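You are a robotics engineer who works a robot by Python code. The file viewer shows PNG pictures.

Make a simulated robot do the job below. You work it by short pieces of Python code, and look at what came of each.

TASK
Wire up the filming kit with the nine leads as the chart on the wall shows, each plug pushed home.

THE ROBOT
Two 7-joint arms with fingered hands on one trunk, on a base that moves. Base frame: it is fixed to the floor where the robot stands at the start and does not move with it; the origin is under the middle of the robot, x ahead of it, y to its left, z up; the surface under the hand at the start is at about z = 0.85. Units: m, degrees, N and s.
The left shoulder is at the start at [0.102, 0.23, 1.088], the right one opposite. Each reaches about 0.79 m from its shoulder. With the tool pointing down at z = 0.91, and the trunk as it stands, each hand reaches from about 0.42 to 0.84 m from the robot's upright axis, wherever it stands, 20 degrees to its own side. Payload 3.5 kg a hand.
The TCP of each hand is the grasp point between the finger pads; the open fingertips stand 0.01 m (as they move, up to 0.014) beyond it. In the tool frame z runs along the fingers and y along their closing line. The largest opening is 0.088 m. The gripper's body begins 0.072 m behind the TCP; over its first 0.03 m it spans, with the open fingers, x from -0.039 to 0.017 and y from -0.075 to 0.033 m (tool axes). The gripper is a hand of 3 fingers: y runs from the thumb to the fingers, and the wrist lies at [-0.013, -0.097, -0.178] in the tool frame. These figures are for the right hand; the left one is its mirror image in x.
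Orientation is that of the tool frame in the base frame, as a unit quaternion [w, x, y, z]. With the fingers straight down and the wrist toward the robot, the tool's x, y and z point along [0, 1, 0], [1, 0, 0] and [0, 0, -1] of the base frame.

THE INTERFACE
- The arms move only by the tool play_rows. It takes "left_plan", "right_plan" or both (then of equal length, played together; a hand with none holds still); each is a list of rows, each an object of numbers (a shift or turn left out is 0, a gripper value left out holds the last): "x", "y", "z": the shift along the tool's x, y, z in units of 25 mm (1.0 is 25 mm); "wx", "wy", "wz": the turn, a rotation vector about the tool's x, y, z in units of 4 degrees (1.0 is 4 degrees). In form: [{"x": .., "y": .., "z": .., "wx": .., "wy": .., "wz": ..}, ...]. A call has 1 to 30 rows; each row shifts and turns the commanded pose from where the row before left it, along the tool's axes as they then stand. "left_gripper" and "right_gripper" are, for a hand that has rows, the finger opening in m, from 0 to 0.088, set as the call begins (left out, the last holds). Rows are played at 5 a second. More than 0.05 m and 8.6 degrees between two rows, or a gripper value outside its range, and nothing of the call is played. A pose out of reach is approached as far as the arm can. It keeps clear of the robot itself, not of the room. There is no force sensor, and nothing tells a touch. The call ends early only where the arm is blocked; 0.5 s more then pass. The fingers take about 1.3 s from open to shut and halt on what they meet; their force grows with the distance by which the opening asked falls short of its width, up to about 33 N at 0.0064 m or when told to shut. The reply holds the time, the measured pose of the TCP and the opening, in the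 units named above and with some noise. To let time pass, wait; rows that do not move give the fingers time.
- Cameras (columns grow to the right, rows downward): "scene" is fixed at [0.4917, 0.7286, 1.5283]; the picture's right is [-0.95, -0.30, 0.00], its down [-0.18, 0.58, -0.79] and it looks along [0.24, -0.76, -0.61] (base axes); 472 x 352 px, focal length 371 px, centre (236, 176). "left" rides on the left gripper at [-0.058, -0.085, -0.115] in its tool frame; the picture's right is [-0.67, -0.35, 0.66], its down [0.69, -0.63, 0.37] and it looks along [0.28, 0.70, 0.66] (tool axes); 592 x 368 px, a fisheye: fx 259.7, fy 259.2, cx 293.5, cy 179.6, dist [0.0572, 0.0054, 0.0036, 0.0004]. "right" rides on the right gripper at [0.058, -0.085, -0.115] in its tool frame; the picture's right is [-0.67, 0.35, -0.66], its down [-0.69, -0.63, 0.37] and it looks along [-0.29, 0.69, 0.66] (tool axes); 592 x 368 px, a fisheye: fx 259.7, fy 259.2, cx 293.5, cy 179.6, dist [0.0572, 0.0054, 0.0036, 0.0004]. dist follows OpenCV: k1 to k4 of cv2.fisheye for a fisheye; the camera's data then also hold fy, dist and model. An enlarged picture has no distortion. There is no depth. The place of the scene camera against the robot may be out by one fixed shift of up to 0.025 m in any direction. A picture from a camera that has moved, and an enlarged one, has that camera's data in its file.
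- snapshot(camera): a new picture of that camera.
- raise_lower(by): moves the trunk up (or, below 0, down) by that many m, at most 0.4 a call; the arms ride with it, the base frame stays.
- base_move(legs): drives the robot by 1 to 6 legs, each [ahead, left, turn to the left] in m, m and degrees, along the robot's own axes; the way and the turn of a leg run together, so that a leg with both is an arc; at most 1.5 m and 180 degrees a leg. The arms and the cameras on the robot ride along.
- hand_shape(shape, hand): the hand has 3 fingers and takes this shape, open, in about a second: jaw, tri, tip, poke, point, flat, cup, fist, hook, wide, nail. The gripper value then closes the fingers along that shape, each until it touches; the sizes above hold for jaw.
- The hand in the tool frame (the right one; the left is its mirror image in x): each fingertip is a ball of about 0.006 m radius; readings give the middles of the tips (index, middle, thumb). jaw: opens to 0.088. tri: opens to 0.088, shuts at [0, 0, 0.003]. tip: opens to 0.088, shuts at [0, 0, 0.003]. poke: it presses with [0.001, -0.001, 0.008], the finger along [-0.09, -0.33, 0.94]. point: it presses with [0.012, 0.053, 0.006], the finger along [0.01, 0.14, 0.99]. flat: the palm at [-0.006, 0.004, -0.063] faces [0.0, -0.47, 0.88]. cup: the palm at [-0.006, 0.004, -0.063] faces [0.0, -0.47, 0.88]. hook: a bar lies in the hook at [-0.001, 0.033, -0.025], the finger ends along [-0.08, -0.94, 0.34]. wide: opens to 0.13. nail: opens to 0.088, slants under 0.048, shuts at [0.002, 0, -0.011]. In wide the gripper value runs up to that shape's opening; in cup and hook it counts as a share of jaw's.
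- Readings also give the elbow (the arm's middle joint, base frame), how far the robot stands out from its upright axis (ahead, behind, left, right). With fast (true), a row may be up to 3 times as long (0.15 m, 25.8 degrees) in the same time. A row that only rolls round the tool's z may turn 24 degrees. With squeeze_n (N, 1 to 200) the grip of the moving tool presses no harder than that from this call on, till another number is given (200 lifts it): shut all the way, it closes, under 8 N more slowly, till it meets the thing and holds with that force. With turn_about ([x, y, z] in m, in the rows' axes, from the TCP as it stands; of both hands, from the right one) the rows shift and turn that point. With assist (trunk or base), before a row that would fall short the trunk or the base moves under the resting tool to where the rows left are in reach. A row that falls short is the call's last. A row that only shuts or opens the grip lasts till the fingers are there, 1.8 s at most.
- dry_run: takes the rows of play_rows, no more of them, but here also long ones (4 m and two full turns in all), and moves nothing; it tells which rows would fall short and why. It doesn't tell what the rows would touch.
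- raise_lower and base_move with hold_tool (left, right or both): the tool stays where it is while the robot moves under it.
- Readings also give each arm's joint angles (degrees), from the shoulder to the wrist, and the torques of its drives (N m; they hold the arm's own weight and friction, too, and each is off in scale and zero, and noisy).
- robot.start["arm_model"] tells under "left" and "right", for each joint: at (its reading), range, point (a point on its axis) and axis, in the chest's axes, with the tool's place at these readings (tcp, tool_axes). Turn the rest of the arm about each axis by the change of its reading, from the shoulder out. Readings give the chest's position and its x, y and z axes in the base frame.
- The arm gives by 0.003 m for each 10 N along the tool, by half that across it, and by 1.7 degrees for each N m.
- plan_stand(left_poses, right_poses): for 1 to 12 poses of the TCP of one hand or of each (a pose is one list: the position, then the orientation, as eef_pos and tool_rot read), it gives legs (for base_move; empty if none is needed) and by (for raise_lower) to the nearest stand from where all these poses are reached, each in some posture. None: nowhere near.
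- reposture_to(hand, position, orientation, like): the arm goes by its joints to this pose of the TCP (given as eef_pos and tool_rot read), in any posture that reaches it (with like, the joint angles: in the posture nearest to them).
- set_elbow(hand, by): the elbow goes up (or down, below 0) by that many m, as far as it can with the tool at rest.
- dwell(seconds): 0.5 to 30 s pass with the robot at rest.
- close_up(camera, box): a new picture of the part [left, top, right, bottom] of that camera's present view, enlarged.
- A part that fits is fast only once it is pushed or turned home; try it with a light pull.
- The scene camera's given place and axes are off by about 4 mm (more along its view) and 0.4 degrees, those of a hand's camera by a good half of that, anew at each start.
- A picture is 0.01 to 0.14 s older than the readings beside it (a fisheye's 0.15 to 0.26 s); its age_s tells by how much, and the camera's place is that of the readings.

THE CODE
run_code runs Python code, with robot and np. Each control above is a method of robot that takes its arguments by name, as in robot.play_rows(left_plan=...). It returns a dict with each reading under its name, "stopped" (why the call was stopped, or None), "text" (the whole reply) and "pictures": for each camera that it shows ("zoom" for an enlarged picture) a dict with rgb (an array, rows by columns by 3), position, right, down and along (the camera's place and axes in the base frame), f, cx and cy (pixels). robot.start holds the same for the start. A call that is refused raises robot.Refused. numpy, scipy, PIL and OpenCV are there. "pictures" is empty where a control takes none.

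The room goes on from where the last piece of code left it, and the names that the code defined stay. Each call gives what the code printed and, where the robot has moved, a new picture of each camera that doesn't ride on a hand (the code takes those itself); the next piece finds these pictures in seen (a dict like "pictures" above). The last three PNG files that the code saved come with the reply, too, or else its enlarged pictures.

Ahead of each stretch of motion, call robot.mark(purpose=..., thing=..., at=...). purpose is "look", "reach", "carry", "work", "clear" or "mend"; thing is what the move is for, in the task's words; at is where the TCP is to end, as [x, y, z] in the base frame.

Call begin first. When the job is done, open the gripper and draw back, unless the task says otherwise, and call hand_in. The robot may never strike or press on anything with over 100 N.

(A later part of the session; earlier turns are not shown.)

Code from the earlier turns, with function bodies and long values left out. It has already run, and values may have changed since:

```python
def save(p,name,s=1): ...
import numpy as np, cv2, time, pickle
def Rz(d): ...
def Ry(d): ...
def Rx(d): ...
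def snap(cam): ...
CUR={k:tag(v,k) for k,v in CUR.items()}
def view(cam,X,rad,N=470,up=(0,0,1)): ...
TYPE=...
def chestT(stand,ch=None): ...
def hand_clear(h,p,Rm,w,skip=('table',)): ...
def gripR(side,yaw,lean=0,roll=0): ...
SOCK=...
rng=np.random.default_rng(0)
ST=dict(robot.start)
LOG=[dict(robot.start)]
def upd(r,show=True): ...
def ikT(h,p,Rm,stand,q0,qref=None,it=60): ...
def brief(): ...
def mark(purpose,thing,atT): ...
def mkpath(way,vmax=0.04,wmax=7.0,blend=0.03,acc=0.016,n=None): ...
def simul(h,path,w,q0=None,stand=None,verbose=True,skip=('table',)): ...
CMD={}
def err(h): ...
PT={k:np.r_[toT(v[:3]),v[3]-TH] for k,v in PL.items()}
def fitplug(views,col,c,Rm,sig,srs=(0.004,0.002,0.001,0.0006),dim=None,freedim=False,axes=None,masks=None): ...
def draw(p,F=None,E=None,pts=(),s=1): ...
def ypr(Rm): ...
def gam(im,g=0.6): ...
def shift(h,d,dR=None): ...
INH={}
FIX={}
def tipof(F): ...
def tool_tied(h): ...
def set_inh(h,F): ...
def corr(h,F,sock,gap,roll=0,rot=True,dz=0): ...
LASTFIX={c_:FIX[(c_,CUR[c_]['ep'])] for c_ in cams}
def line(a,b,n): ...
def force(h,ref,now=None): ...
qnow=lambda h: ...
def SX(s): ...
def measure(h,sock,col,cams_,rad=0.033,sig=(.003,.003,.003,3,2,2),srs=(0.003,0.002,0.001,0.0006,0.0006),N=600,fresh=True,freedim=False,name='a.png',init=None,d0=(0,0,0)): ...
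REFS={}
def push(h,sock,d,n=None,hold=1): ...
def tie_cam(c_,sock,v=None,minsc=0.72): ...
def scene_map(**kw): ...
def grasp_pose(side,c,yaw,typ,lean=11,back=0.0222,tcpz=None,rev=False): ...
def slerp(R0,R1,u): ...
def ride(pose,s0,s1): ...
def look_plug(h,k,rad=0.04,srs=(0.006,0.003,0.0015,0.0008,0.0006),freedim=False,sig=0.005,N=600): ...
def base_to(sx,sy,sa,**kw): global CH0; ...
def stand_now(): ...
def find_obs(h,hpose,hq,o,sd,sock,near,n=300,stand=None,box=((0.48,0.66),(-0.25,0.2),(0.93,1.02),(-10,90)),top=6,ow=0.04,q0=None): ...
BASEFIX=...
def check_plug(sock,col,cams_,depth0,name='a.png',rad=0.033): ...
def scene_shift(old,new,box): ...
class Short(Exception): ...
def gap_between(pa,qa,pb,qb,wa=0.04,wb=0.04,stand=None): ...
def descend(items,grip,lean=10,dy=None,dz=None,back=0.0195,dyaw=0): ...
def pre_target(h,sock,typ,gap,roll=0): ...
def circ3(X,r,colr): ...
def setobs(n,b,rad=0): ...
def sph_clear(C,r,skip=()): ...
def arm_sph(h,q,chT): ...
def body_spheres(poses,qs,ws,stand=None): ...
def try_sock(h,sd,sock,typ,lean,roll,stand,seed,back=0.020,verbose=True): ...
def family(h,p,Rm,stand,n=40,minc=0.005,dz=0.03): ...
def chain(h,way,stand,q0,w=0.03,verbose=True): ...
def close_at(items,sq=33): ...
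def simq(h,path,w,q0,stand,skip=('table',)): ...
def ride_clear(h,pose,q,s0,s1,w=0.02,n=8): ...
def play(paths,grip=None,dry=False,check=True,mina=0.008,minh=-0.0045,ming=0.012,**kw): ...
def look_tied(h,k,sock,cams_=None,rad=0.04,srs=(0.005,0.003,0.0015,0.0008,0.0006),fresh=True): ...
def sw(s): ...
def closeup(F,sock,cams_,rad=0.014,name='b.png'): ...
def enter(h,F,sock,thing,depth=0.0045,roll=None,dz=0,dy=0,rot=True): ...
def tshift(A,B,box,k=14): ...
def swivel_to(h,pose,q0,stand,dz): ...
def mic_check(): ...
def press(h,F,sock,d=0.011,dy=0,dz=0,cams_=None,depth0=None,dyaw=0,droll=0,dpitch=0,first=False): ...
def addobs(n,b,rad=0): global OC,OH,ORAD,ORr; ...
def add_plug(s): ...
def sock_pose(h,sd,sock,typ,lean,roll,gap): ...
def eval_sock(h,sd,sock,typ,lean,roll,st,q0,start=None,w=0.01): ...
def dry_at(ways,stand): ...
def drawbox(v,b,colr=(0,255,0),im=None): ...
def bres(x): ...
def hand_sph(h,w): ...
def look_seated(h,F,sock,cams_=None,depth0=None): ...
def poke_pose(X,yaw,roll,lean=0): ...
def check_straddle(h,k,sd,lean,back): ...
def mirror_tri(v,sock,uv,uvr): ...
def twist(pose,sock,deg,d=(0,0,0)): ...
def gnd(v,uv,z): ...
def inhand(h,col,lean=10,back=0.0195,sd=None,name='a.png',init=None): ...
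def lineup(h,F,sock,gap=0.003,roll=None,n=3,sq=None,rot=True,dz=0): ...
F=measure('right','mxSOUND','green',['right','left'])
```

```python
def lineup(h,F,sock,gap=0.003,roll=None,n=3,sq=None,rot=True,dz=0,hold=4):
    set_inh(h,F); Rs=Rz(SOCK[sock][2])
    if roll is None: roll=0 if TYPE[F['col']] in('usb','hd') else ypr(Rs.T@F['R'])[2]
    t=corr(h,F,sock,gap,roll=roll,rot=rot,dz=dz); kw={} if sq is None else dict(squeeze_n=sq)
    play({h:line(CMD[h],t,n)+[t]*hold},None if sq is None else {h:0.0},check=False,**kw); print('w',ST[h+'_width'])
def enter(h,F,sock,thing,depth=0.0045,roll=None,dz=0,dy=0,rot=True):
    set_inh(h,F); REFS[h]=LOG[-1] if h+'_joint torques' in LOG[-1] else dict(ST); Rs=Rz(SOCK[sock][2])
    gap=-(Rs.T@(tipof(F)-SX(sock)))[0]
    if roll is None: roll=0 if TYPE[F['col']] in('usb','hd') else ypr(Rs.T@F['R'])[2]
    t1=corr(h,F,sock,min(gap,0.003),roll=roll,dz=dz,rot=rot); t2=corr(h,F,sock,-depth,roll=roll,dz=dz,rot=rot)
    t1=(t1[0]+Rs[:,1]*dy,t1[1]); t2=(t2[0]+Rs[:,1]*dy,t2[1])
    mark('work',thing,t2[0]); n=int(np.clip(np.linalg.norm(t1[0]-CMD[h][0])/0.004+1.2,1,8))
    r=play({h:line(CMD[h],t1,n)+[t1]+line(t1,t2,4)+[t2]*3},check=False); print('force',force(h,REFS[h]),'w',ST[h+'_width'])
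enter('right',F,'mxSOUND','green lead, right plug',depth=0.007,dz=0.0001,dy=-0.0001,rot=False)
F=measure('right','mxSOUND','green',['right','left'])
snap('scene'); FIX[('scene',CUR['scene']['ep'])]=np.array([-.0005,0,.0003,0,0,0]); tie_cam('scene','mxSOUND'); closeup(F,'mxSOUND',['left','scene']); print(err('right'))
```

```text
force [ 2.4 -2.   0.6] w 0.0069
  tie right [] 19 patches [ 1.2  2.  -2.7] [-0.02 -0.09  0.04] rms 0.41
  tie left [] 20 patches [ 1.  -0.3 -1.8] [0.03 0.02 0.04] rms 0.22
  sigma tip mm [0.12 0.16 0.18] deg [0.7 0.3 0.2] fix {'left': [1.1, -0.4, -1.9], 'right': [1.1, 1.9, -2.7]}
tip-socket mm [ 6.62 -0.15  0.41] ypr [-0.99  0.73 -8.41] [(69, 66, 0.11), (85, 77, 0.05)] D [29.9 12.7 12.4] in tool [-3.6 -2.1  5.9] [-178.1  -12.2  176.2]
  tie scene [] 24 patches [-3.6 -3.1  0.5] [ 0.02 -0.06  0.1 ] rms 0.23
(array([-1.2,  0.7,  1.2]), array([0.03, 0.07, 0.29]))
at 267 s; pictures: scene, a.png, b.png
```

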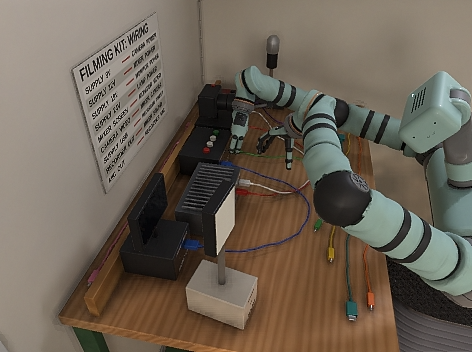

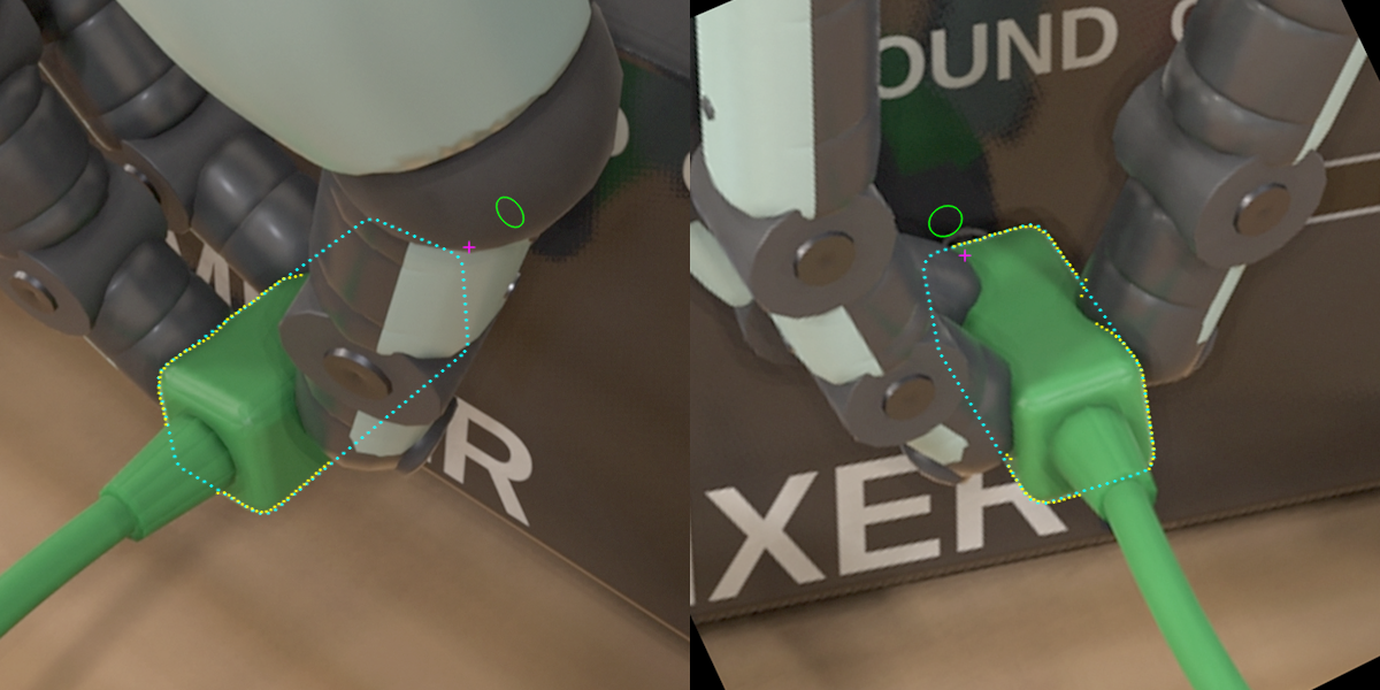

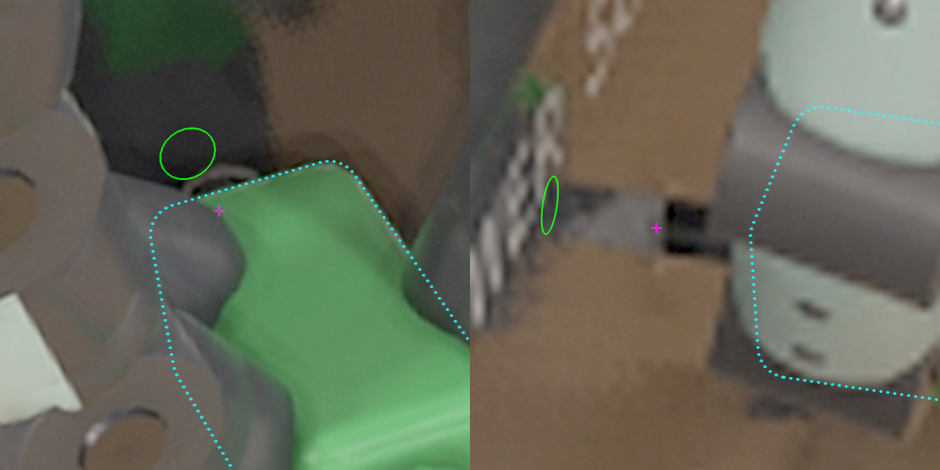

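```python
print([l['right_fingertips'] for l in LOG[-6:]])
tp,tR=tool_tied('right'); print((((np.array(ST['right_fingertips'])+[0,-.0025,0])@tR.T+tp-F['c'])@F['R']*1000).round(1))
v=view('scene',F['c'],0.04,N=700); v2=view('left',F['c'],0.04,N=700)
save(np.hstack([gam(draw(v,F,pts=[SX('mxSOUND')]),0.6),gam(draw(v2,F,pts=[SX('mxSOUND')]),0.6)]),'a.png',1)
```

```text
[[[0.0054, 0.0104, 0.0031], [-0.0088, 0.0094, 0.0024], [0.0011, -0.0098, 0.0017]], [[0.0054, 0.0104, 0.0031], [-0.0088, 0.0094, 0.0024], [0.0011, -0.0098, 0.0017]], [[0.0081, 0.0088, 0.0027], [-0.0105, 0.0084, 0.0033], [0.0011, -0.0098, 0.0017]], [[0.0074, 0.0103, 0.0028], [-0.0105, 0.0084, 0.0033], [0.0011, -0.0098, 0.0017]], [[0.0074, 0.0103, 0.0028], [-0.0105, 0.0084, 0.0033], [0.0007, -0.0087, 0.0026]], [[0.0047, 0.0098, 0.0031], [-0.0104, 0.0086, 0.003], [0.0007, -0.0087, 0.0026]]]
[[-9.   9.   1.6]
 [ 5.8  8.1  4.8]
 [-4.6 -9.4  1.8]]
at 267 s; pictures: a.png
```

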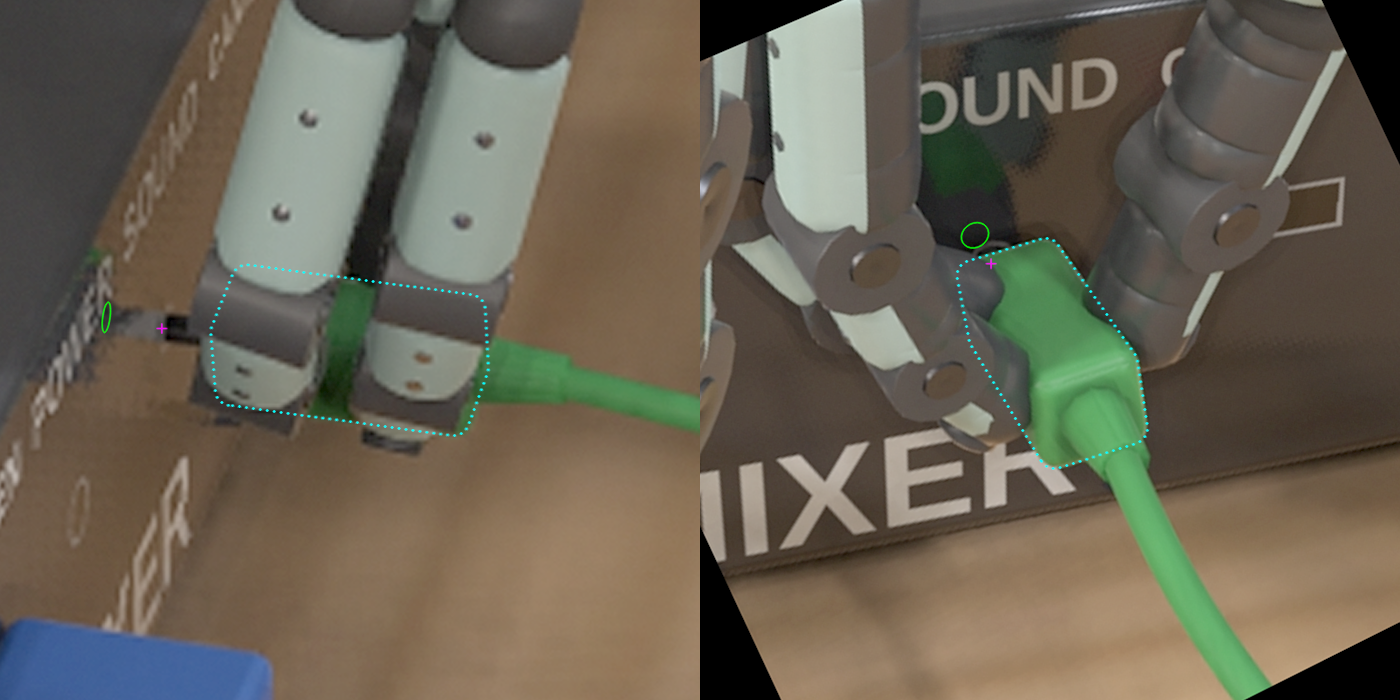

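```python
def press(h,F,sock,d=0.011,dy=0,dz=0,cams_=None,depth0=None,dyaw=0,droll=0,dpitch=0,first=False,hold=3):
    set_inh(h,F); Rs=Rz(SOCK[sock][2]); a=CMD[h]; dR=Rs@Rz(dyaw)@Ry(dpitch)@Rx(droll)@Rs.T; pv=a[0]+a[1]@INH[h][0]
    b=(pv+dR@(a[0]-pv)+Rs@[d,dy,dz],dR@a[1]); n=max(2,int(np.linalg.norm([d,dy,dz])/0.002+0.5))
    if first: m=(b[0]-Rs[:,0]*d*0.8,b[1]); pth=line(a,m,2)+line(m,b,n)
    else: pth=line(a,b,n)
    r=play({h:pth+[b]*hold},check=False); print('force',force(h,REFS[h]),'w',ST[h+'_width'])
    return look_seated(h,F,sock,cams_,depth0)
G=press('right',F,'mxSOUND',0.011,dy=0.0003,dz=-0.0002,cams_=['right','left'])
snap('scene'); FIX[('scene',CUR['scene']['ep'])]=np.array([-.0035,-.003,.0005,0,0,0]); tie_cam('scene','mxSOUND'); closeup(G,'mxSOUND',['left','scene'],rad=0.02); print(err('right'))
```

```text
force [11.2 -2.   1.6] w 0.0067
  tie right [] 18 patches [-1.   0.5 -0.7] [-0.01 -0.04  0.03] rms 0.37
  tie left [] 26 patches [ 0.8 -1.1 -1.6] [0.03 0.01 0.06] rms 0.24
tip-socket mm [13.83 -0.45 -0.28] ypr [-2.53  1.94 -7.73] [(77, 70, 0.11), (79, 73, 0.06)] D [29.9 12.7 12.4] in tool [-1.5 -2.   5.7] [-176.38  -13.47  176.55]
  tie scene [] 11 patches [-1.2 -1.2  1. ] [-0.04  0.01 -0.02] rms 0.18
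(array([-2.1,  1.5,  2.9]), array([0.04, 0.19, 0.28]))
at 269 s; pictures: scene, a.png, b.png
```

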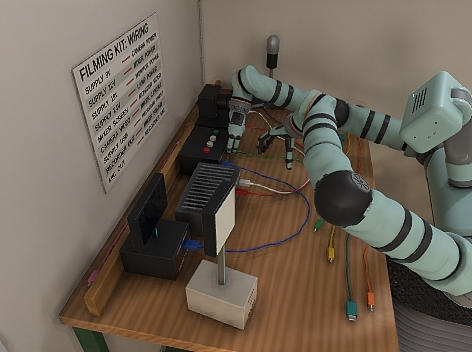

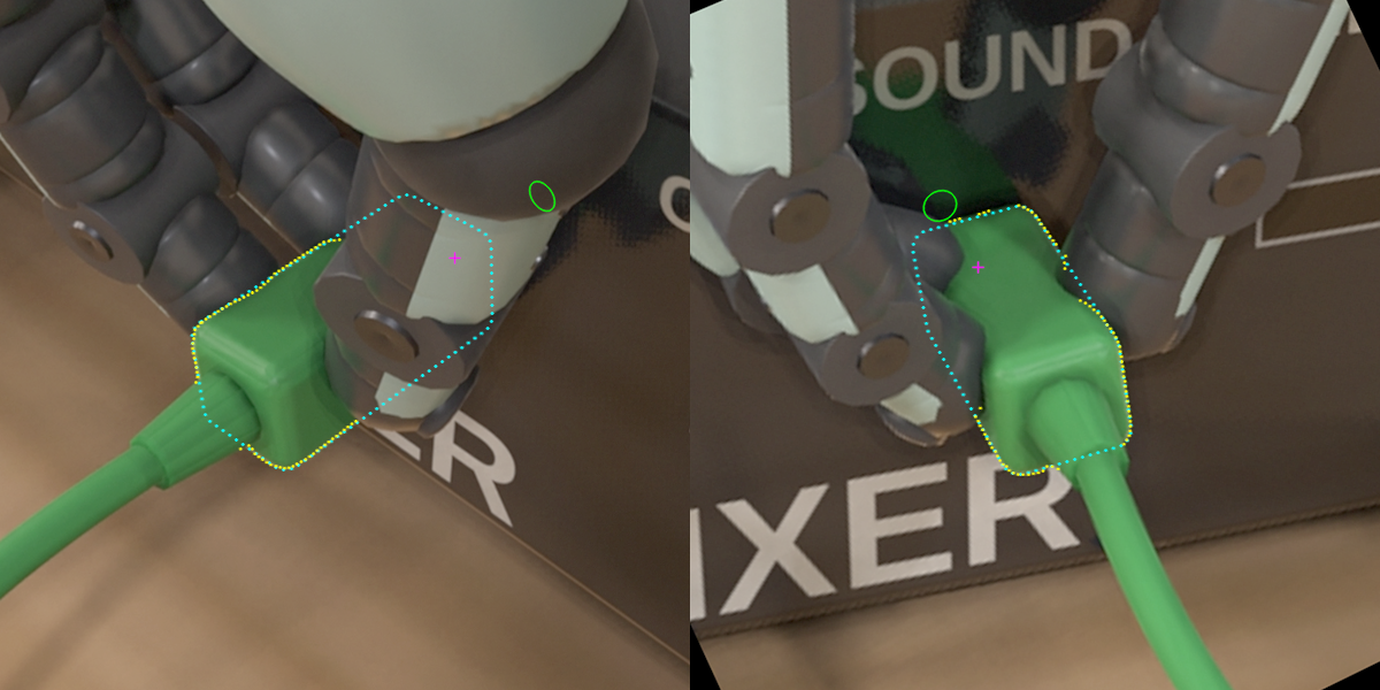

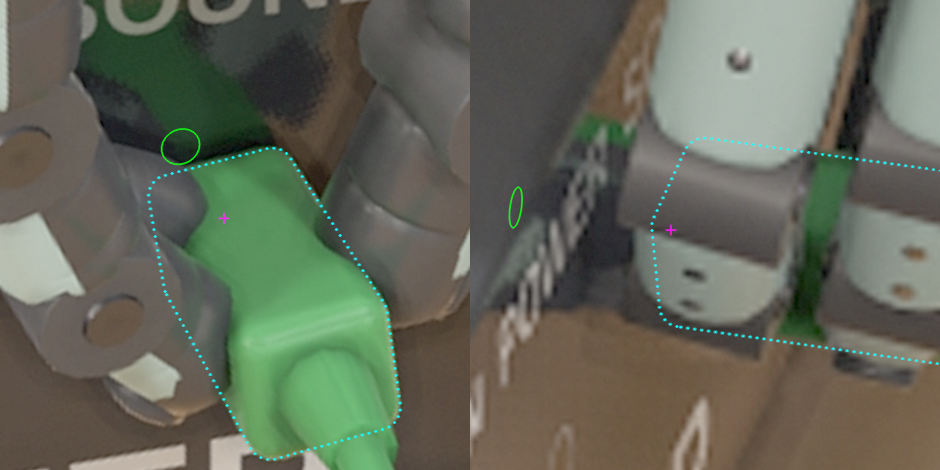

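```python
push('right','mxSOUND',-0.006,n=3,hold=3)
G=look_seated('right',G,'mxSOUND',['right','left'],depth0=0.0138)
```

```text
force [-4.5 -0.7 -0.5] err [1.8 1.4 0.9]
  tie right [] 17 patches [ 0.   1.9 -2.4] [-0.03 -0.05  0.03] rms 0.41
  tie left [] 26 patches [ 1.6 -1.  -1.4] [ 0.05 -0.02  0.07] rms 0.27
tip-socket mm [13.85 -0.17  0.34] ypr [-1.23 -1.02 -7.81] [(71, 63, 0.12), (88, 80, 0.06)] D [29.9 12.7 12.4] in tool [-3.7 -2.   5.8] [-177.77  -10.58  176.73]
at 270 s; pictures: scene, a.png
```

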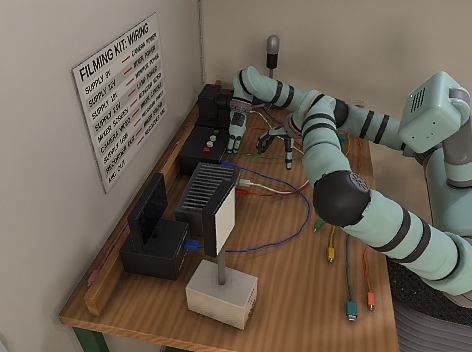

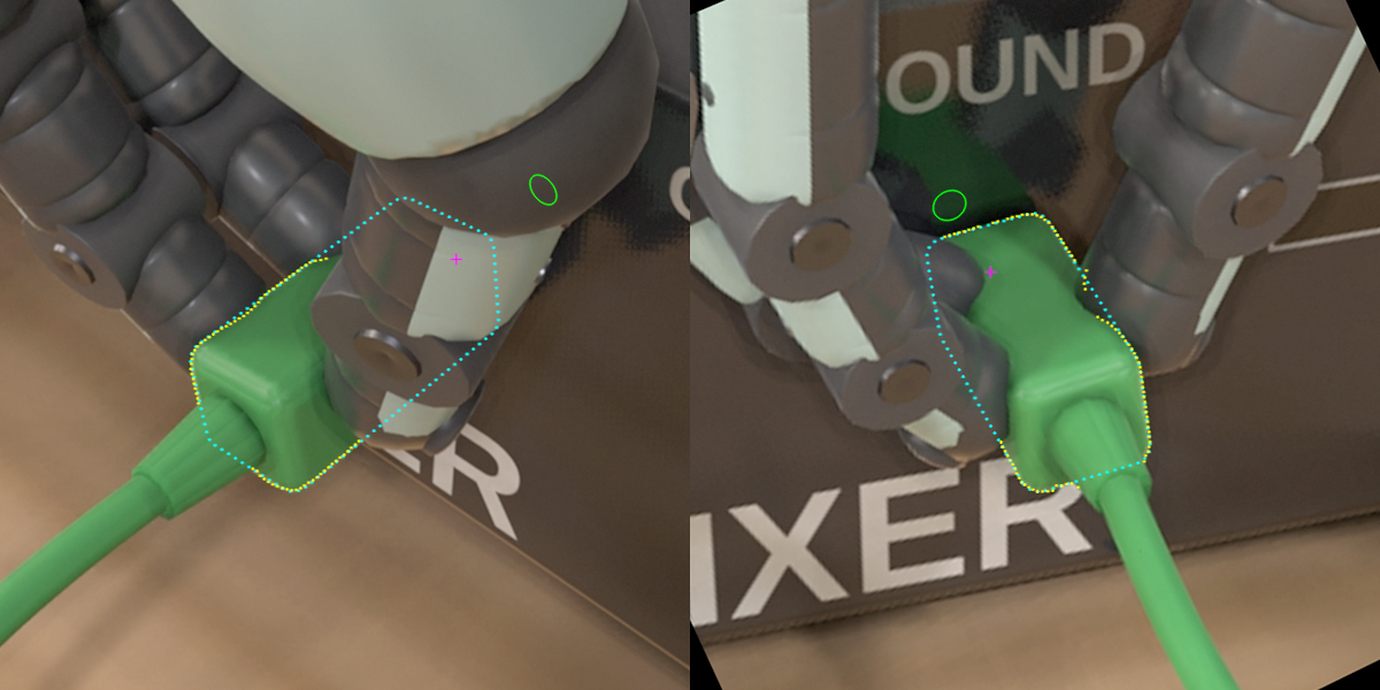

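```python
LASTFIX['scene']=np.array([-.0005,0,.0003,0,0,0])
m=scene_map(); save(m,'a.png',1)
qL=qnow('left'); qR=qnow('right')
for st in [(0.058,-0.2,-22),(0.058,-0.195,-30),(0.058,-0.25,-15)]:
    for lean,roll in [(10,0),(10,10),(10,20),(20,0)]:
        eval_sock('left','L','recOUT','j3',lean,roll,st,qL)
```

```text
lL recOUT lean 10 roll 0 (0.058, -0.2, -22) face 0.0034 hand (0.0053, 'p_recMIC', 1) arm (0.0347, 'camL2', 15) e 0.0566 mg 17 [124.  16. -63.  19. 120. -79. -20.] [ 0.53 -0.23  1.  ]
lL recOUT lean 10 roll 10 (0.058, -0.2, -22) face 0.0034 hand (0.0026, 'p_recMIC', 1) arm (0.0537, 'table', 0) e 0.078 mg 3 [128.   8. -65.   5. 121. -89. -21.] [ 0.5  -0.26  1.01]
lL recOUT lean 10 roll 20 (0.058, -0.2, -22) face 0.0034 hand (-0.0031, 'p_recMIC', 2) arm (0.0544, 'table', 0) e 0.0973 mg 0 [130.   5. -61.   2. 111. -97. -18.] [ 0.48 -0.27  1.01]
lL recOUT lean 20 roll 0 (0.058, -0.2, -22) face 0.0038 hand (0.0047, 'p_recMIC', 1) arm (0.0521, 'table', 1) e 0.0315 mg 16 [125.  14. -63.  19. 110. -72. -24.] [ 0.52 -0.23  1.  ]
lL recOUT lean 10 roll 0 (0.058, -0.195, -30) face 0.0034 hand (0.0053, 'p_recMIC', 1) arm (0.0357, 'camL2', 15) e 0.0188 mg 2 [126.  18. -65.   4. 126. -82. -28.] [ 0.53 -0.28  1.01]
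lL recOUT lean 10 roll 10 (0.058, -0.195, -30) face 0.0034 hand (0.0026, 'p_recMIC', 1) arm (0.0451, 'table', 0) e 0.0451 mg 23 [125.  26. -73.  25. 126. -87. -12.] [ 0.55 -0.25  1.01]
lL recOUT lean 10 roll 20 (0.058, -0.195, -30) face 0.0034 hand (-0.0031, 'p_recMIC', 2) arm (0.0462, 'table', 0) e 0.0631 mg 3 [ 128.   15.  -64.    5.  116. -100.  -15.] [ 0.51 -0.29  1.02]
lL recOUT lean 20 roll 0 (0.058, -0.195, -30) face 0.0038 hand (0.0047, 'p_recMIC', 1) arm (0.0441, 'table', 0) e 0.0002 mg 32 [122.  30. -69.  34. 113. -71. -16.] [ 0.57 -0.23  1.01]
lL recOUT lean 10 roll 0 (0.058, -0.25, -15) face 0.0034 hand (0.0053, 'p_recMIC', 1) arm (0.0364, 'camL2', 15) e 0.0583 mg 17 [125.  12. -61.  19. 121. -80. -23.] [ 0.52 -0.24  1.  ]
lL recOUT lean 10 roll 10 (0.058, -0.25, -15) face 0.0034 hand (0.0026, 'p_recMIC', 1) arm (0.0557, 'camL2', 15) e 0.0789 mg 5 [129.   5. -66.   7. 124. -89. -23.] [ 0.49 -0.27  1.  ]
lL recOUT lean 10 roll 20 (0.058, -0.25, -15) face 0.0034 hand (-0.0031, 'p_recMIC', 2) arm (0.0609, 'table', 1) e 0.0968 mg 0 [132.   1. -60.   2. 112. -97. -20.] [ 0.47 -0.28  1.01]
lL recOUT lean 20 roll 0 (0.058, -0.25, -15) face 0.0038 hand (0.0047, 'p_recMIC', 1) arm (0.053, 'camL2', 15) e 0.0323 mg 16 [126.  10. -62.  19. 112. -72. -27.] [ 0.51 -0.24  1.  ]
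at 270 s; pictures: a.png
```

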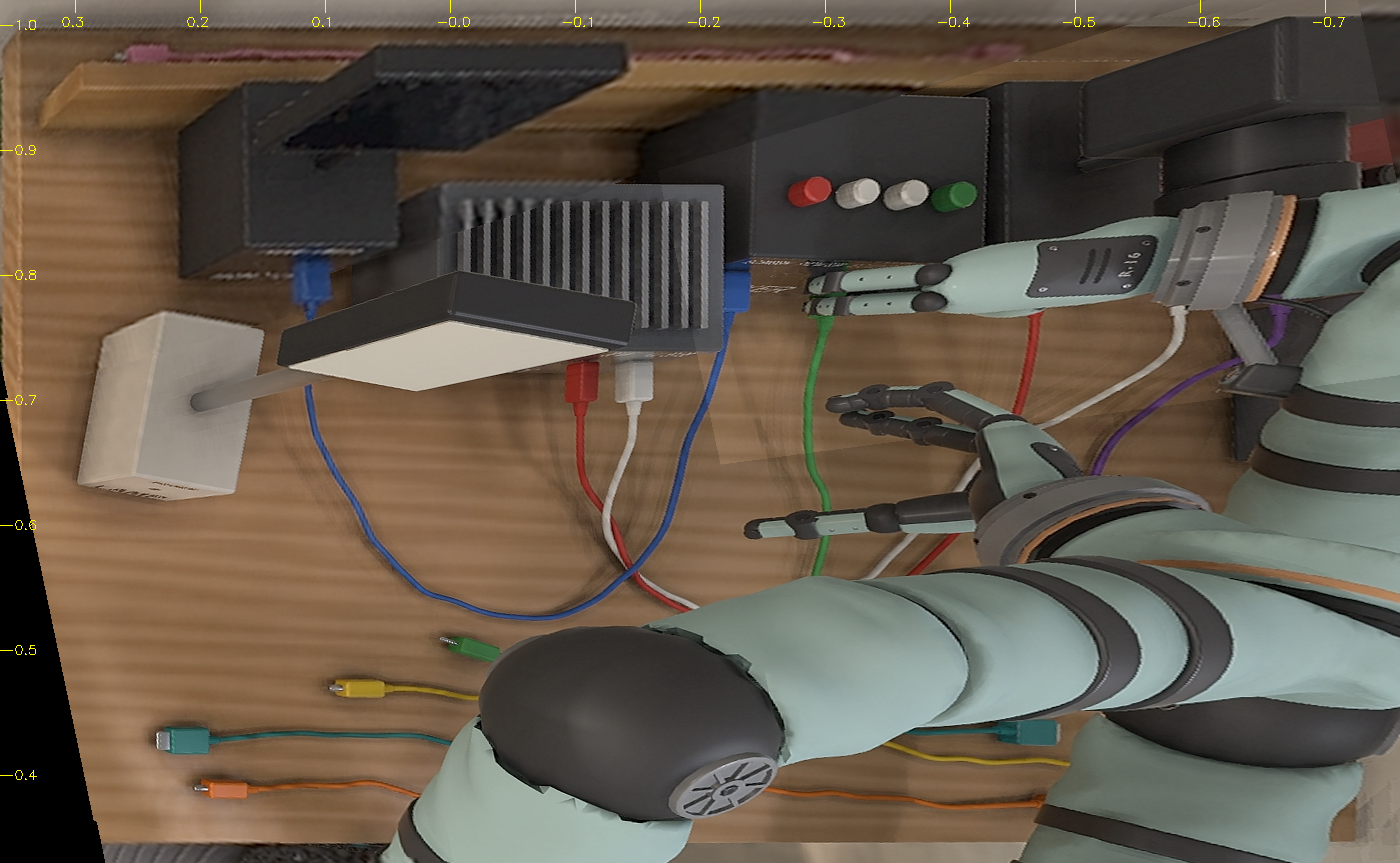

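```python
v=view('scene',[.503,-.022,.8557],0.04,N=600); FIX[('scene',CUR['scene']['ep'])]=BASEFIX['scene'].copy()
Fg=fitplug([v],'green',np.array([.502,-.022,.8557]),Rz(78),[.005,.005,1e-5,.01,.01,10],srs=(0.006,0.003,0.0015,0.001)); print(Fg['c'],ypr(Fg['R']),Fg['info']); save(gam(draw(v,Fg,Fg['E'][0]),0.7),'a.png',1)
PT['greenL']=np.r_[Fg['c'],ypr(Fg['R'])[0]]
g,gR=grasp_pose('L',PT['greenL'],PT['greenL'][3],'j3',8,0.016); hov=(g+[0,0,0.058],gR)
s0=stand_now(); up=shift('right',[-0.03,0,0.06])
for s1 in [s0,(0.0,-0.064,0),(0.0,-0.1,5),(0.0,-0.13,1),(-0.035,-0.095,9),(0.058,-0.195,1),(0.03,-0.195,1),(0.04,-0.195,10)]:
    o=simq('right',mkpath([ride(up,s0,s1),(hov[0]+[0.03,-0.05,0.02],gripR('L',110,8)),hov,(g,gR)]),0.03,qR,s1); print('==',np.round(s1,3),o[1:5],np.degrees(o[0]).round(0),o[5].round(3))
```

```text
[ 0.5004 -0.0187  0.8557] [72.22 -0.   -0.  ] [(134, 122, 0.09)]
== [ 0.051 -0.064 -5.87 ] ((0.0474, 'mixer', 12, 0), (0.0664, 'table', 3, 3), np.float64(0.00018341849556919367), np.float64(7.898377044966694)) [ 149.   31.  -89.  117.  116. -102.  164.] [ 0.434 -0.295  1.128]
== [ 0.    -0.064  0.   ] ((0.0347, 'supply', 12, 0), (0.0682, 'table', 3, 3), np.float64(0.00018978678968951414), np.float64(11.137940514051467)) [ 141.   39.  -89.  115.  114. -107.  161.] [ 0.423 -0.305  1.101]
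== [ 0.  -0.1  5. ] ((0.0227, 'supply', 12, 0), (0.0664, 'table', 3, 3), np.float64(0.00017951045793237024), np.float64(6.994463857998503)) [ 142.   39.  -90.  114.  116. -109.  165.] [ 0.44  -0.301  1.105]
== [ 0.   -0.13  1.  ] ((0.0629, 'supply', 13, 3), (0.0681, 'table', 3, 3), np.float64(0.00015509486883429706), np.float64(11.825412640965203)) [ 145.   28.  -90.  104.  116. -105.  160.] [ 0.42  -0.304  1.106]
== [-0.035 -0.095  9.   ] ((0.0468, 'supply', 12, 0), (0.0669, 'table', 3, 4), np.float64(0.00016487559884148458), np.float64(9.615441024044841)) [ 137.   47.  -88.  114.  114. -112.  162.] [ 0.429 -0.307  1.085]
== [ 0.058 -0.195  1.   ] ((0.0298, 'mixer', 12, 0), (0.0578, 'table', 2, 3), np.float64(0.00014958119831320424), np.float64(7.397625520747634)) [ 154.   15.  -92.   96.  123. -102.  165.] [ 0.438 -0.295  1.128]
== [ 0.03  -0.195  1.   ] ((0.0511, 'mixer', 12, 0), (0.0639, 'table', 2, 3), np.float64(0.00014471078742916285), np.float64(11.169094564674149)) [ 150.   16.  -92.   93.  120. -103.  161.] [ 0.423 -0.301  1.114]
== [ 0.04  -0.195 10.   ] ((0.0219, 'supply', 12, 3), (0.0566, 'table', 2, 3), np.float64(0.00016095919304038624), np.float64(0.989749124430718)) [ 150.   27.  -94.  105.  123. -107.  171.] [ 0.464 -0.29   1.127]
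at 270 s; pictures: a.png
```

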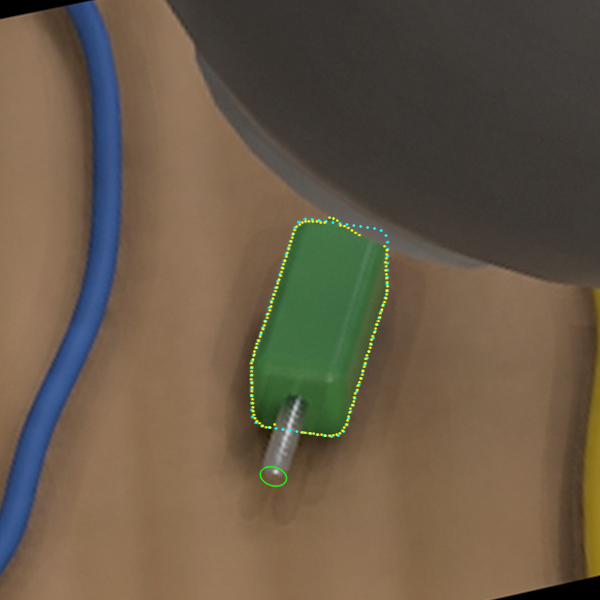

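```python
for s1 in [(0.058,-0.195,1),(0.05,-0.18,-3),(0.058,-0.16,-3),(0.058,-0.13,-5),(0.058,-0.1,-6),s0]:
    o=simq('right',mkpath([ride(up,s0,s1),(hov[0]+[0.03,-0.05,0.02],gripR('L',110,8)),hov,(g,gR)]),0.03,qR,s1); print('==',np.round(s1,3),o[1:5],np.degrees(o[0]).round(0),o[5].round(3))
    a=sock_pose('right','L','recOUT','j3',8,4,0.008); b=sock_pose('right','L','recOUT','j3',8,4,-0.02)
    way=[hov,(np.array([0.55,-0.25,0.95]),gripR('L',65,8)),(np.array([0.64,-0.50,0.96]),gripR('L',20,8)),(a[0]+[-0.035,0,0.015],a[1]),a]
    o2=simq('right',mkpath(way),0.01,o[0],s1); print('   carry',o2[1:5],np.degrees(o2[0]).round(0),o2[5].round(3))
    eval_sock('right','L','recOUT','j3',8,4,s1,o2[0])
```

```text
== [ 0.058 -0.195  1.   ] ((0.0298, 'mixer', 12, 0), (0.0578, 'table', 2, 3), np.float64(0.00014958119831320424), np.float64(7.397625520747634)) [ 154.   15.  -92.   96.  123. -102.  165.] [ 0.438 -0.295  1.128]
   carry ((0.0027, 'p_recMIC', 1, 18), (0.0679, 'wallR', 6, 13), np.float64(5.665242394160745e-05), np.float64(8.39856440512349)) [ 137.   67. -111.   68.  125. -115.  155.] [ 0.45  -0.57   1.078]
rL recOUT lean 8 roll 4 (0.058, -0.195, 1) face 0.0025 hand (0.0017, 'p_recMIC', 13) arm (0.0574, 'camL2', 15) e 0.0002 mg 17 [ 134.   62. -110.   59.  124. -114.  150.] [ 0.47 -0.55  1.07]
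== [ 0.05 -0.18 -3.  ] ((0.0403, 'mixer', 12, 0), (0.0635, 'table', 2, 2), np.float64(0.0001557164042661964), np.float64(11.184770205059824)) [ 153.   14.  -91.   94.  121. -101.  161.] [ 0.422 -0.299  1.122]
   carry ((0.0027, 'p_recMIC', 1, 18), (0.07, 'camL2', 15, 18), np.float64(7.030779418244775e-05), np.float64(12.340806855314666)) [ 134.   58. -108.   58.  124. -113.  149.] [ 0.443 -0.546  1.068]
rL recOUT lean 8 roll 4 (0.05, -0.18, -3) face 0.0025 hand (0.0017, 'p_recMIC', 13) arm (0.0574, 'camL2', 15) e 0.0 mg 23 [ 131.   52. -107.   46.  123. -113.  143.] [ 0.46 -0.52  1.06]
== [ 0.058 -0.16  -3.   ] ((0.0347, 'mixer', 12, 0), (0.0611, 'table', 2, 2), np.float64(0.00016322411425896037), np.float64(8.666828091413489)) [ 154.   17.  -91.  100.  121. -101.  163.] [ 0.432 -0.295  1.13 ]
   carry ((0.0027, 'p_recMIC', 1, 18), (0.07, 'camL2', 15, 18), np.float64(6.562355068376442e-05), np.float64(11.865728262822213)) [ 134.   62. -107.   60.  122. -113.  148.] [ 0.442 -0.542  1.068]
rL recOUT lean 8 roll 4 (0.058, -0.16, -3) face 0.0025 hand (0.0017, 'p_recMIC', 13) arm (0.0574, 'camL2', 15) e 0.0 mg 24 [ 131.   56. -106.   49.  121. -112.  143.] [ 0.46 -0.52  1.06]
== [ 0.058 -0.13  -5.   ] ((0.0387, 'mixer', 12, 0), (0.064, 'table', 2, 2), np.float64(0.00016531184384812803), np.float64(8.719482196016674)) [ 153.   20.  -90.  105.  119. -100.  163.] [ 0.431 -0.294  1.133]
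   carry ((0.0027, 'p_recMIC', 1, 18), (0.07, 'camL2', 15, 18), np.float64(8.436220669315024e-05), np.float64(12.594026064393379)) [ 131.   59. -104.   54.  119. -112.  142.] [ 0.437 -0.518  1.058]
rL recOUT lean 8 roll 4 (0.058, -0.13, -5) face 0.0025 hand (0.0017, 'p_recMIC', 13) arm (0.0574, 'camL2', 15) e 0.0 mg 30 [ 129.   53. -103.   41.  118. -111.  136.] [ 0.46 -0.49  1.05]
== [ 0.058 -0.1   -6.   ] ((0.0413, 'mixer', 12, 0), (0.0657, 'table', 2, 2), np.float64(0.0001714995588709638), np.float64(8.187131292409871)) [ 152.   24.  -90.  110.  118. -100.  164.] [ 0.433 -0.294  1.133]
   carry ((0.0027, 'p_recMIC', 1, 18), (0.07, 'camL2', 15, 18), np.float64(0.0001100928667423925), np.float64(13.718889629838088)) [ 129.   59. -101.   49.  116. -111.  136.] [ 0.435 -0.493  1.048]
rL recOUT lean 8 roll 4 (0.058, -0.1, -6) face 0.0025 hand (0.0017, 'p_recMIC', 13) arm (0.0574, 'camL2', 15) e 0.0001 mg 31 [ 126.   51.  -99.   33.  115. -109.  128.] [ 0.46 -0.46  1.03]
== [ 0.051 -0.064 -5.87 ] ((0.0474, 'mixer', 12, 0), (0.0664, 'table', 3, 3), np.float64(0.00018341849556919367), np.float64(7.898377044966694)) [ 149.   31.  -89.  117.  116. -102.  164.] [ 0.434 -0.295  1.128]
   carry ((0.0027, 'p_recMIC', 1, 18), (0.07, 'camL2', 15, 18), np.float64(0.00018656602117870242), np.float64(14.134444539309738)) [ 125.   57.  -96.   38.  111. -108.  127.] [ 0.437 -0.452  1.034]
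rL recOUT lean 8 roll 4 (np.float64(0.05136621610430822), np.float64(-0.06358672694144202), -5.87) face 0.0025 hand (0.0017, 'p_recMIC', 13) arm (0.0584, 'camL2', 15) e 0.0111 mg 14 [ 123.   46.  -93.   16.  108. -105.  115.] [ 0.47 -0.4   1.02]
at 270 s; pictures: none, as the robot has not moved
```

```python
S2=(0.056,-0.145,-4)
o=simq('right',mkpath([ride(up,s0,S2),(hov[0]+[0.03,-0.05,0.02],gripR('L',110,8)),hov,(g,gR)]),0.03,qR,S2); qg=o[0]
way=[hov,(np.array([0.55,-0.25,0.95]),gripR('L',65,8)),(np.array([0.64,-0.50,0.96]),gripR('L',20,8)),(a[0]+[-0.035,0,0.015],a[1]),a]
o2=simq('right',mkpath(way),0.01,qg,S2); qa=o2[0]; print(o[1:5],np.degrees(qg).round(0),o2[1:5],np.degrees(qa).round(0))
pl0=ride(CMD['left'],s0,S2); res_=[]
for i in range(500):
    p=np.array([rng.uniform(.5,.72),rng.uniform(-0.05,.3),rng.uniform(.97,1.12)]); yaw=rng.uniform(20,110); pose=(p,gripR('L',yaw,10))
    if hand_clear('left',*pose,0.08,())[0]<0.035: continue
    q,e=ikT('left',*pose,S2,qL,it=25)
    if e>1e-3 or sph_clear(*arm_sph('left',q,chestT(S2))[:2])[0]<0.035: continue
    gp_=gap_between(pose,q,(g,gR),qg,0.08,0.03,S2)
    res_.append((min(gp_,0.05)-0.1*np.linalg.norm(p-pl0[0]),gp_,p.round(3),round(yaw),np.degrees(q).round(0)))
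res_.sort(key=lambda t:-t[0]); [print(t) for t in res_[:6]]
out=find_obs('right',a,qa,'left','L','recOUT',np.array([.63,-.3,.96]),n=900,stand=S2,box=((0.55,0.72),(-0.45,-0.25),(0.93,1.02),(-10,70)),q0=qL,ow=0.08)
```

```text
((0.0381, 'mixer', 12, 0), (0.063, 'table', 2, 2), np.float64(0.00016384809221010738), np.float64(8.927640441584076)) [ 153.   19.  -91.  102.  120. -100.  163.] ((0.0027, 'p_recMIC', 1, 18), (0.07, 'camL2', 15, 18), np.float64(7.63693727639095e-05), np.float64(12.439339216106577)) [ 132.   60. -105.   57.  121. -113.  145.]
(np.float64(0.03283100909186651), np.float64(0.077), array([ 0.637, -0.042,  0.976]), 88, array([ 154.,   67.,  -99.,  108.,  122., -102.,  101.]))
(np.float64(0.03175768757369378), np.float64(0.065), array([ 0.691, -0.039,  0.974]), 93, array([ 151.,   61., -100.,   96.,  119., -101.,   98.]))
(np.float64(0.03170700791115016), np.float64(0.092), array([ 0.643, -0.043,  1.02 ]), 27, array([134.,  76., -71.,  98., 136., -87.,  21.]))
(np.float64(0.031638471781043905), np.float64(0.091), array([ 0.623, -0.03 ,  0.971]), 23, array([128.,  82., -71., 109., 133., -79.,  17.]))
(np.float64(0.0311555110703731), np.float64(0.081), array([ 0.693, -0.045,  1.017]), 45, array([137.,  70., -78.,  90., 125., -88.,  37.]))
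(np.float64(0.030225517991336853), np.float64(0.101), array([ 0.62 , -0.022,  1.003]), 28, array([134.,  82., -72., 106., 135., -85.,  23.]))
0.0061 [ 0.632 -0.299  0.956] 45 {'scene': [0.0119, 0.0184], 'other': [0.0077, 0.005], 'px': [287.0, 56.0], 'dist': np.float64(0.42), 'graze': 42, 'elev': 24}
0.006 [ 0.624 -0.29   0.963] 23 {'scene': [0.0119, 0.0184], 'other': [0.0114, 0.0079], 'px': [251.0, 114.0], 'dist': np.float64(0.46), 'graze': 37, 'elev': 23}
0.006 [ 0.642 -0.292  0.956] 49 {'scene': [0.0119, 0.0184], 'other': [0.0082, 0.0053], 'px': [300.0, 40.0], 'dist': np.float64(0.41), 'graze': 41, 'elev': 24}
0.0059 [ 0.642 -0.294  0.968] 26 {'scene': [0.0119, 0.0184], 'other': [0.0116, 0.008], 'px': [263.0, 104.0], 'dist': np.float64(0.44), 'graze': 36, 'elev': 24}
0.0059 [ 0.617 -0.31   0.965] 25 {'scene': [0.0119, 0.0184], 'other': [0.0076, 0.0063], 'px': [251.0, 123.0], 'dist': np.float64(0.45), 'graze': 40, 'elev': 24}
0.0059 [ 0.643 -0.287  0.966] 35 {'scene': [0.0119, 0.0184], 'other': [0.0107, 0.0072], 'px': [278.0, 76.0], 'dist': np.float64(0.44), 'graze': 37, 'elev': 24}
at 270 s; pictures: none, as the robot has not moved
```

```python
park=(np.array([0.645,0.0,0.985]),gripR('L',35,10))
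cR=CMD['right']; rel=(cR[0]+[-0.002,0,0],cR[1]); up=(cR[0]+[-0.02,0,0.055],cR[1])
mid=(np.array([0.62,-0.19,0.965]),gripR('R',-55,0)); mid2=(hov[0]+[0.015,-0.04,0.02],gripR('L',88,8))
for s1 in (s0,S2):
    pR=mkpath([cR,up,mid,mid2,hov]); pL=mkpath([CMD['left'],park],n=12); pL+= [pL[-1]]*(len(pR)-len(pL))
    qr=qR.copy(); ql=qL.copy(); gs=[]
    for i in range(len(pR)):
        qr,e=ikT('right',*pR[i],s1,qr); ql,e2=ikT('left',*pL[i],s1,ql); gs.append(float(gap_between(pL[i],ql,pR[i],qr,0.08,0.03,s1)))
    print(gs,np.degrees(qr).round(0),np.degrees(ql).round(0))
    print(dry_at({'right':[up,mid,mid2,hov,(g,gR)],'left':[park]},s1))
```

```text
[0.073, 0.068, 0.059, 0.056, 0.054, 0.056, 0.06, 0.067, 0.076, 0.087, 0.09, 0.082, 0.074, 0.074, 0.081, 0.092, 0.096, 0.095, 0.095, 0.095] [ 153.   34.  -85.  113.  125. -106.  159.] [134.  74. -75. 104. 124. -83.  36.]
["right hand would fall short: row 14, 15 (row 14: the arm would meet the robot's body; short by 0.011 m and 3.0 degrees; another posture of the arm reaches the last pose; with assist the robot looks for a place from which the rows "]
[0.073, 0.068, 0.059, 0.056, 0.054, 0.056, 0.06, 0.067, 0.076, 0.087, 0.09, 0.082, 0.074, 0.074, 0.081, 0.092, 0.096, 0.095, 0.095, 0.095] [ 158.   22.  -87.   99.  127. -104.  158.] [132.  84. -74. 106. 130. -82.  25.]
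["right hand would fall short: row 14, 15, 16, 17 (row 14: the arm would meet the robot's body; short by 0.007 m and 2.0 degrees; another posture of the arm reaches the last pose; with assist the robot looks for a place from which t"]
at 270 s; pictures: scene
```

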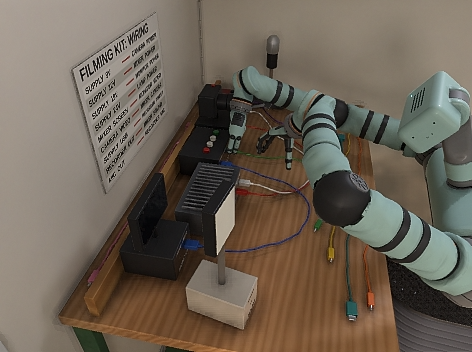

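```python
hov=(g+[0,0,0.05],gR); mid=(np.array([0.63,-0.18,0.945]),gripR('R',-55,0)); mid2=(hov[0]+[0.03,-0.035,0.012],gripR('L',88,8))
for s1 in [s0,(0.03,-0.064,-3),(0.035,-0.15,0),(0.03,-0.17,3),(0.045,-0.15,4),(0.02,-0.17,3),(0.045,-0.12,2)]:
    print(s1,dry_at({'right':[up,mid,mid2,hov,(g,gR)],'left':[park]},s1)); eval_sock('right','L','recOUT','j3',8,4,s1,qa)
```

```text
(np.float64(0.05136621610430822), np.float64(-0.06358672694144202), -5.87) ["right hand would fall short: row 15 (row 15: the arm would meet the robot's body; short by 0.012 m and 4.0 degrees; another posture of the arm reaches the last pose; with assist the robot looks for a place from which the rows are "]
rL recOUT lean 8 roll 4 (np.float64(0.05136621610430822), np.float64(-0.06358672694144202), -5.87) face 0.0025 hand (0.0017, 'p_recMIC', 13) arm (0.0583, 'camL2', 15) e 0.0104 mg 14 [ 124.   46.  -98.   16.  112. -104.  115.] [ 0.47 -0.4   1.02]
(0.03, -0.064, -3) ok
rL recOUT lean 8 roll 4 (0.03, -0.064, -3) face 0.0025 hand (0.0017, 'p_recMIC', 13) arm (0.0617, 'camL2', 15) e 0.0229 mg 0 [ 122.   42.  -88.    2.  101. -101.  106.] [ 0.47 -0.36  1.01]
(0.035, -0.15, 0) ok
rL recOUT lean 8 roll 4 (0.035, -0.15, 0) face 0.0025 hand (0.0017, 'p_recMIC', 13) arm (0.0574, 'camL2', 15) e 0.0 mg 29 [ 128.   56. -104.   40.  119. -111.  136.] [ 0.46 -0.49  1.04]
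(0.03, -0.17, 3) ok
rL recOUT lean 8 roll 4 (0.03, -0.17, 3) face 0.0025 hand (0.0017, 'p_recMIC', 13) arm (0.0574, 'camL2', 15) e 0.0001 mg 25 [ 129.   61. -106.   46.  120. -112.  140.] [ 0.46 -0.51  1.05]
(0.045, -0.15, 4) ok
rL recOUT lean 8 roll 4 (0.045, -0.15, 4) face 0.0025 hand (0.0017, 'p_recMIC', 13) arm (0.0574, 'camL2', 15) e 0.0 mg 25 [ 131.   68. -107.   54.  119. -112.  142.] [ 0.46 -0.52  1.06]
(0.02, -0.17, 3) ok
rL recOUT lean 8 roll 4 (0.02, -0.17, 3) face 0.0025 hand (0.0017, 'p_recMIC', 13) arm (0.0574, 'camL2', 15) e 0.0001 mg 28 [ 128.   57. -105.   39.  119. -112.  137.] [ 0.46 -0.49  1.04]
(0.045, -0.12, 2) ok
rL recOUT lean 8 roll 4 (0.045, -0.12, 2) face 0.0025 hand (0.0017, 'p_recMIC', 13) arm (0.0574, 'camL2', 15) e 0.0 mg 31 [ 129.   65. -105.   47.  117. -109.  135.] [ 0.46 -0.49  1.05]
at 270 s; pictures: scene
```

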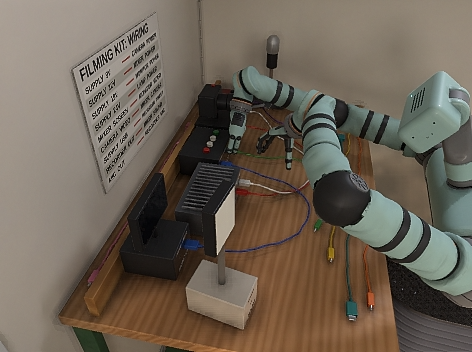

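```python
S2=(0.032,-0.15,0)
rel=(cR[0]+[0.0005,0,0],cR[1]); up=(cR[0]+[-0.035,0.004,0.058],cR[1])
pR=[rel,rel]+mkpath([rel,(rel[0]+[-0.004,0,0.03],rel[1]),up],vmax=0.03)+[up]*2; qu=simul('right',pR,0.024)
print(ride_clear('right',up,qu,s0,S2,0.024),ride_clear('left',CMD['left'],qL,s0,S2,0.08))
mark('clear','green lead, right plug',up[0]); play({'right':pR},{'right':0.024})
G=check_plug('mxSOUND','green',['right','left','scene'],0.0138)
```

```text
right 9 rows; hand (0.0048, 'mixer', 12, 0) arm (0.0494, 'camL2', 15, 0) ikerr 0.0002 margin (26, 5, 6) q [ 115.   44.  -42.   53.  138. -118.  -21.] elbow [ 0.466 -0.409  0.999]
((0.0475, 'mixer', 12), (0.0681, 'table', 2)) ((0.0618, 'supply', 12), (0.0935, 'table', 1))
  tie right ['mxPOWER'] 42 patches [ 1.3  1.7 -2.4] [ 0.01 -0.03  0.1 ] rms 0.34
  tie left [] 41 patches [ 1.2 -1.  -1.2] [ 0.03 -0.01  0.11] rms 0.25
  tie scene [] 35 patches [-3.4 -3.3 -0.1] [-0.02 -0.02  0.12] rms 0.43
tip-socket mm [13.71  0.04  0.4 ] ypr [ 0.04 -1.34 -6.8 ] [(119, 108, 0.06), (144, 142, 0.06), (145, 129, 0.08)] D [29.9 12.7 12.4] in tool [-26.5  -0.4  69.8] [-178.9   -10.2   178.03]
at 273 s; pictures: scene, a.png
```

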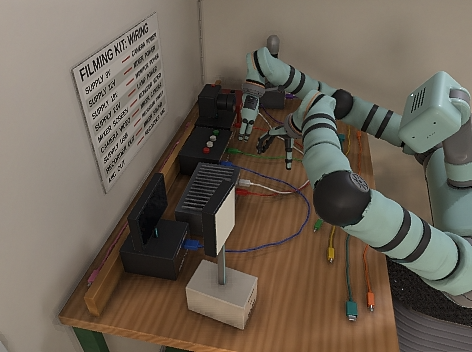

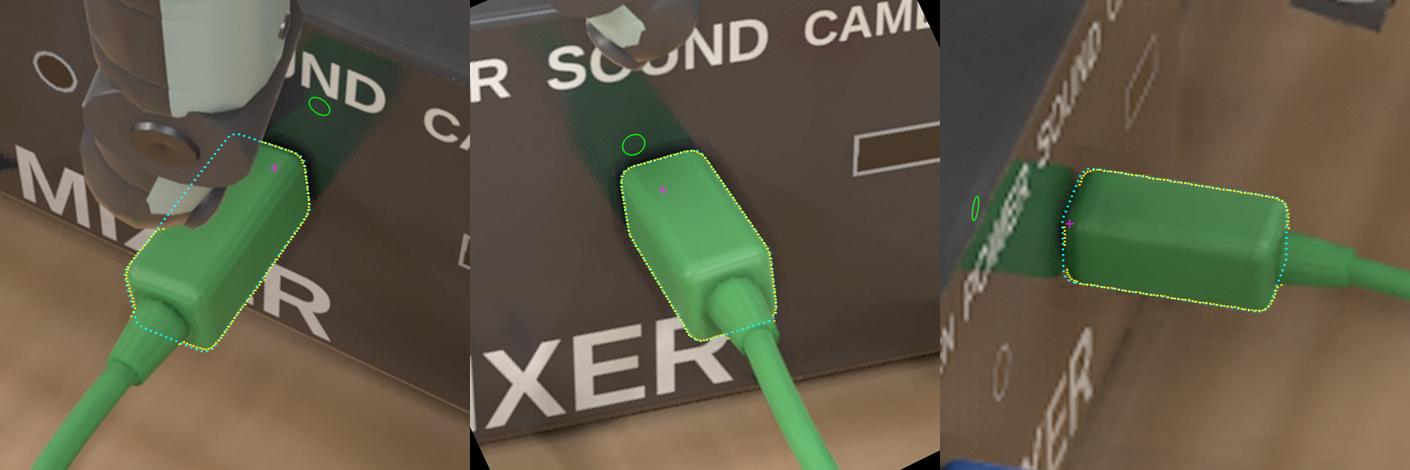

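```python
add_plug('mxSOUND'); LASTFIX['scene']=np.array([-.0005,0,.0003,0,0,0])
mark('reach','green lead, left plug',g)
base_to(*S2); s1=stand_now()
cR=CMD['right']; mid=(np.array([0.63,-0.18,0.95]),gripR('R',-55,0))
pR=mkpath([cR,mid,mid2,hov])+[hov]*2; pL=mkpath([CMD['left'],park],n=12); pL+= [pL[-1]]*(len(pR)-len(pL))
simul('right',pR,0.03); simul('left',pL,0.08)
if play({'right':pR,'left':pL},dry=True):
    play({'right':pR,'left':pL},{'right':0.029}); brief()
    F,img=look_plug('right','greenL'); save(img,'a.png',1.2); save(gam(CUR['right']['rgb'],0.7),'b.png',2)
```

```text
stand [ 0.033 -0.155  0.03 ] stopped None
right 21 rows; hand (0.0521, 'p_mxSOUND', 12, 0) arm (0.0645, 'table', 2, 2) ikerr 0.0002 margin (12, 7, 18) q [ 152.   24.  -87.   98.  125. -108.  160.] elbow [ 0.423 -0.307  1.138]
left 21 rows; hand (0.0583, 'supply', 12, 4) arm (0.108, 'table', 2, 11) ikerr 0.0001 margin (27, 1, 0) q [129.  75. -72.  96. 129. -83.  20.] elbow [0.397 0.274 1.067]
DRY ok
t 279.5 stand [ 0.033 -0.152  0.13 ] chest [0.1458, -0.1325, 0.9465]
  left [ 0.6438 -0.0007  0.9871] w 0.082 q [128.8, 74.6, -70.5, 96.6, 128.7, -83.9, 21.8] elbow [0.393 0.272 1.067]
  right [ 0.4995 -0.0189  0.9104] w 0.0302 q [153.6, 24.5, -87.8, 98.7, 126.0, -107.7, 160.0] elbow [ 0.417 -0.305  1.147]
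greenL [ 0.4998 -0.0215  0.8557] [71.95 -0.    0.  ] [(113, 108, 0.02)] [29.9 12.7 12.4]
at 279 s; pictures: scene, a.png, b.png
```

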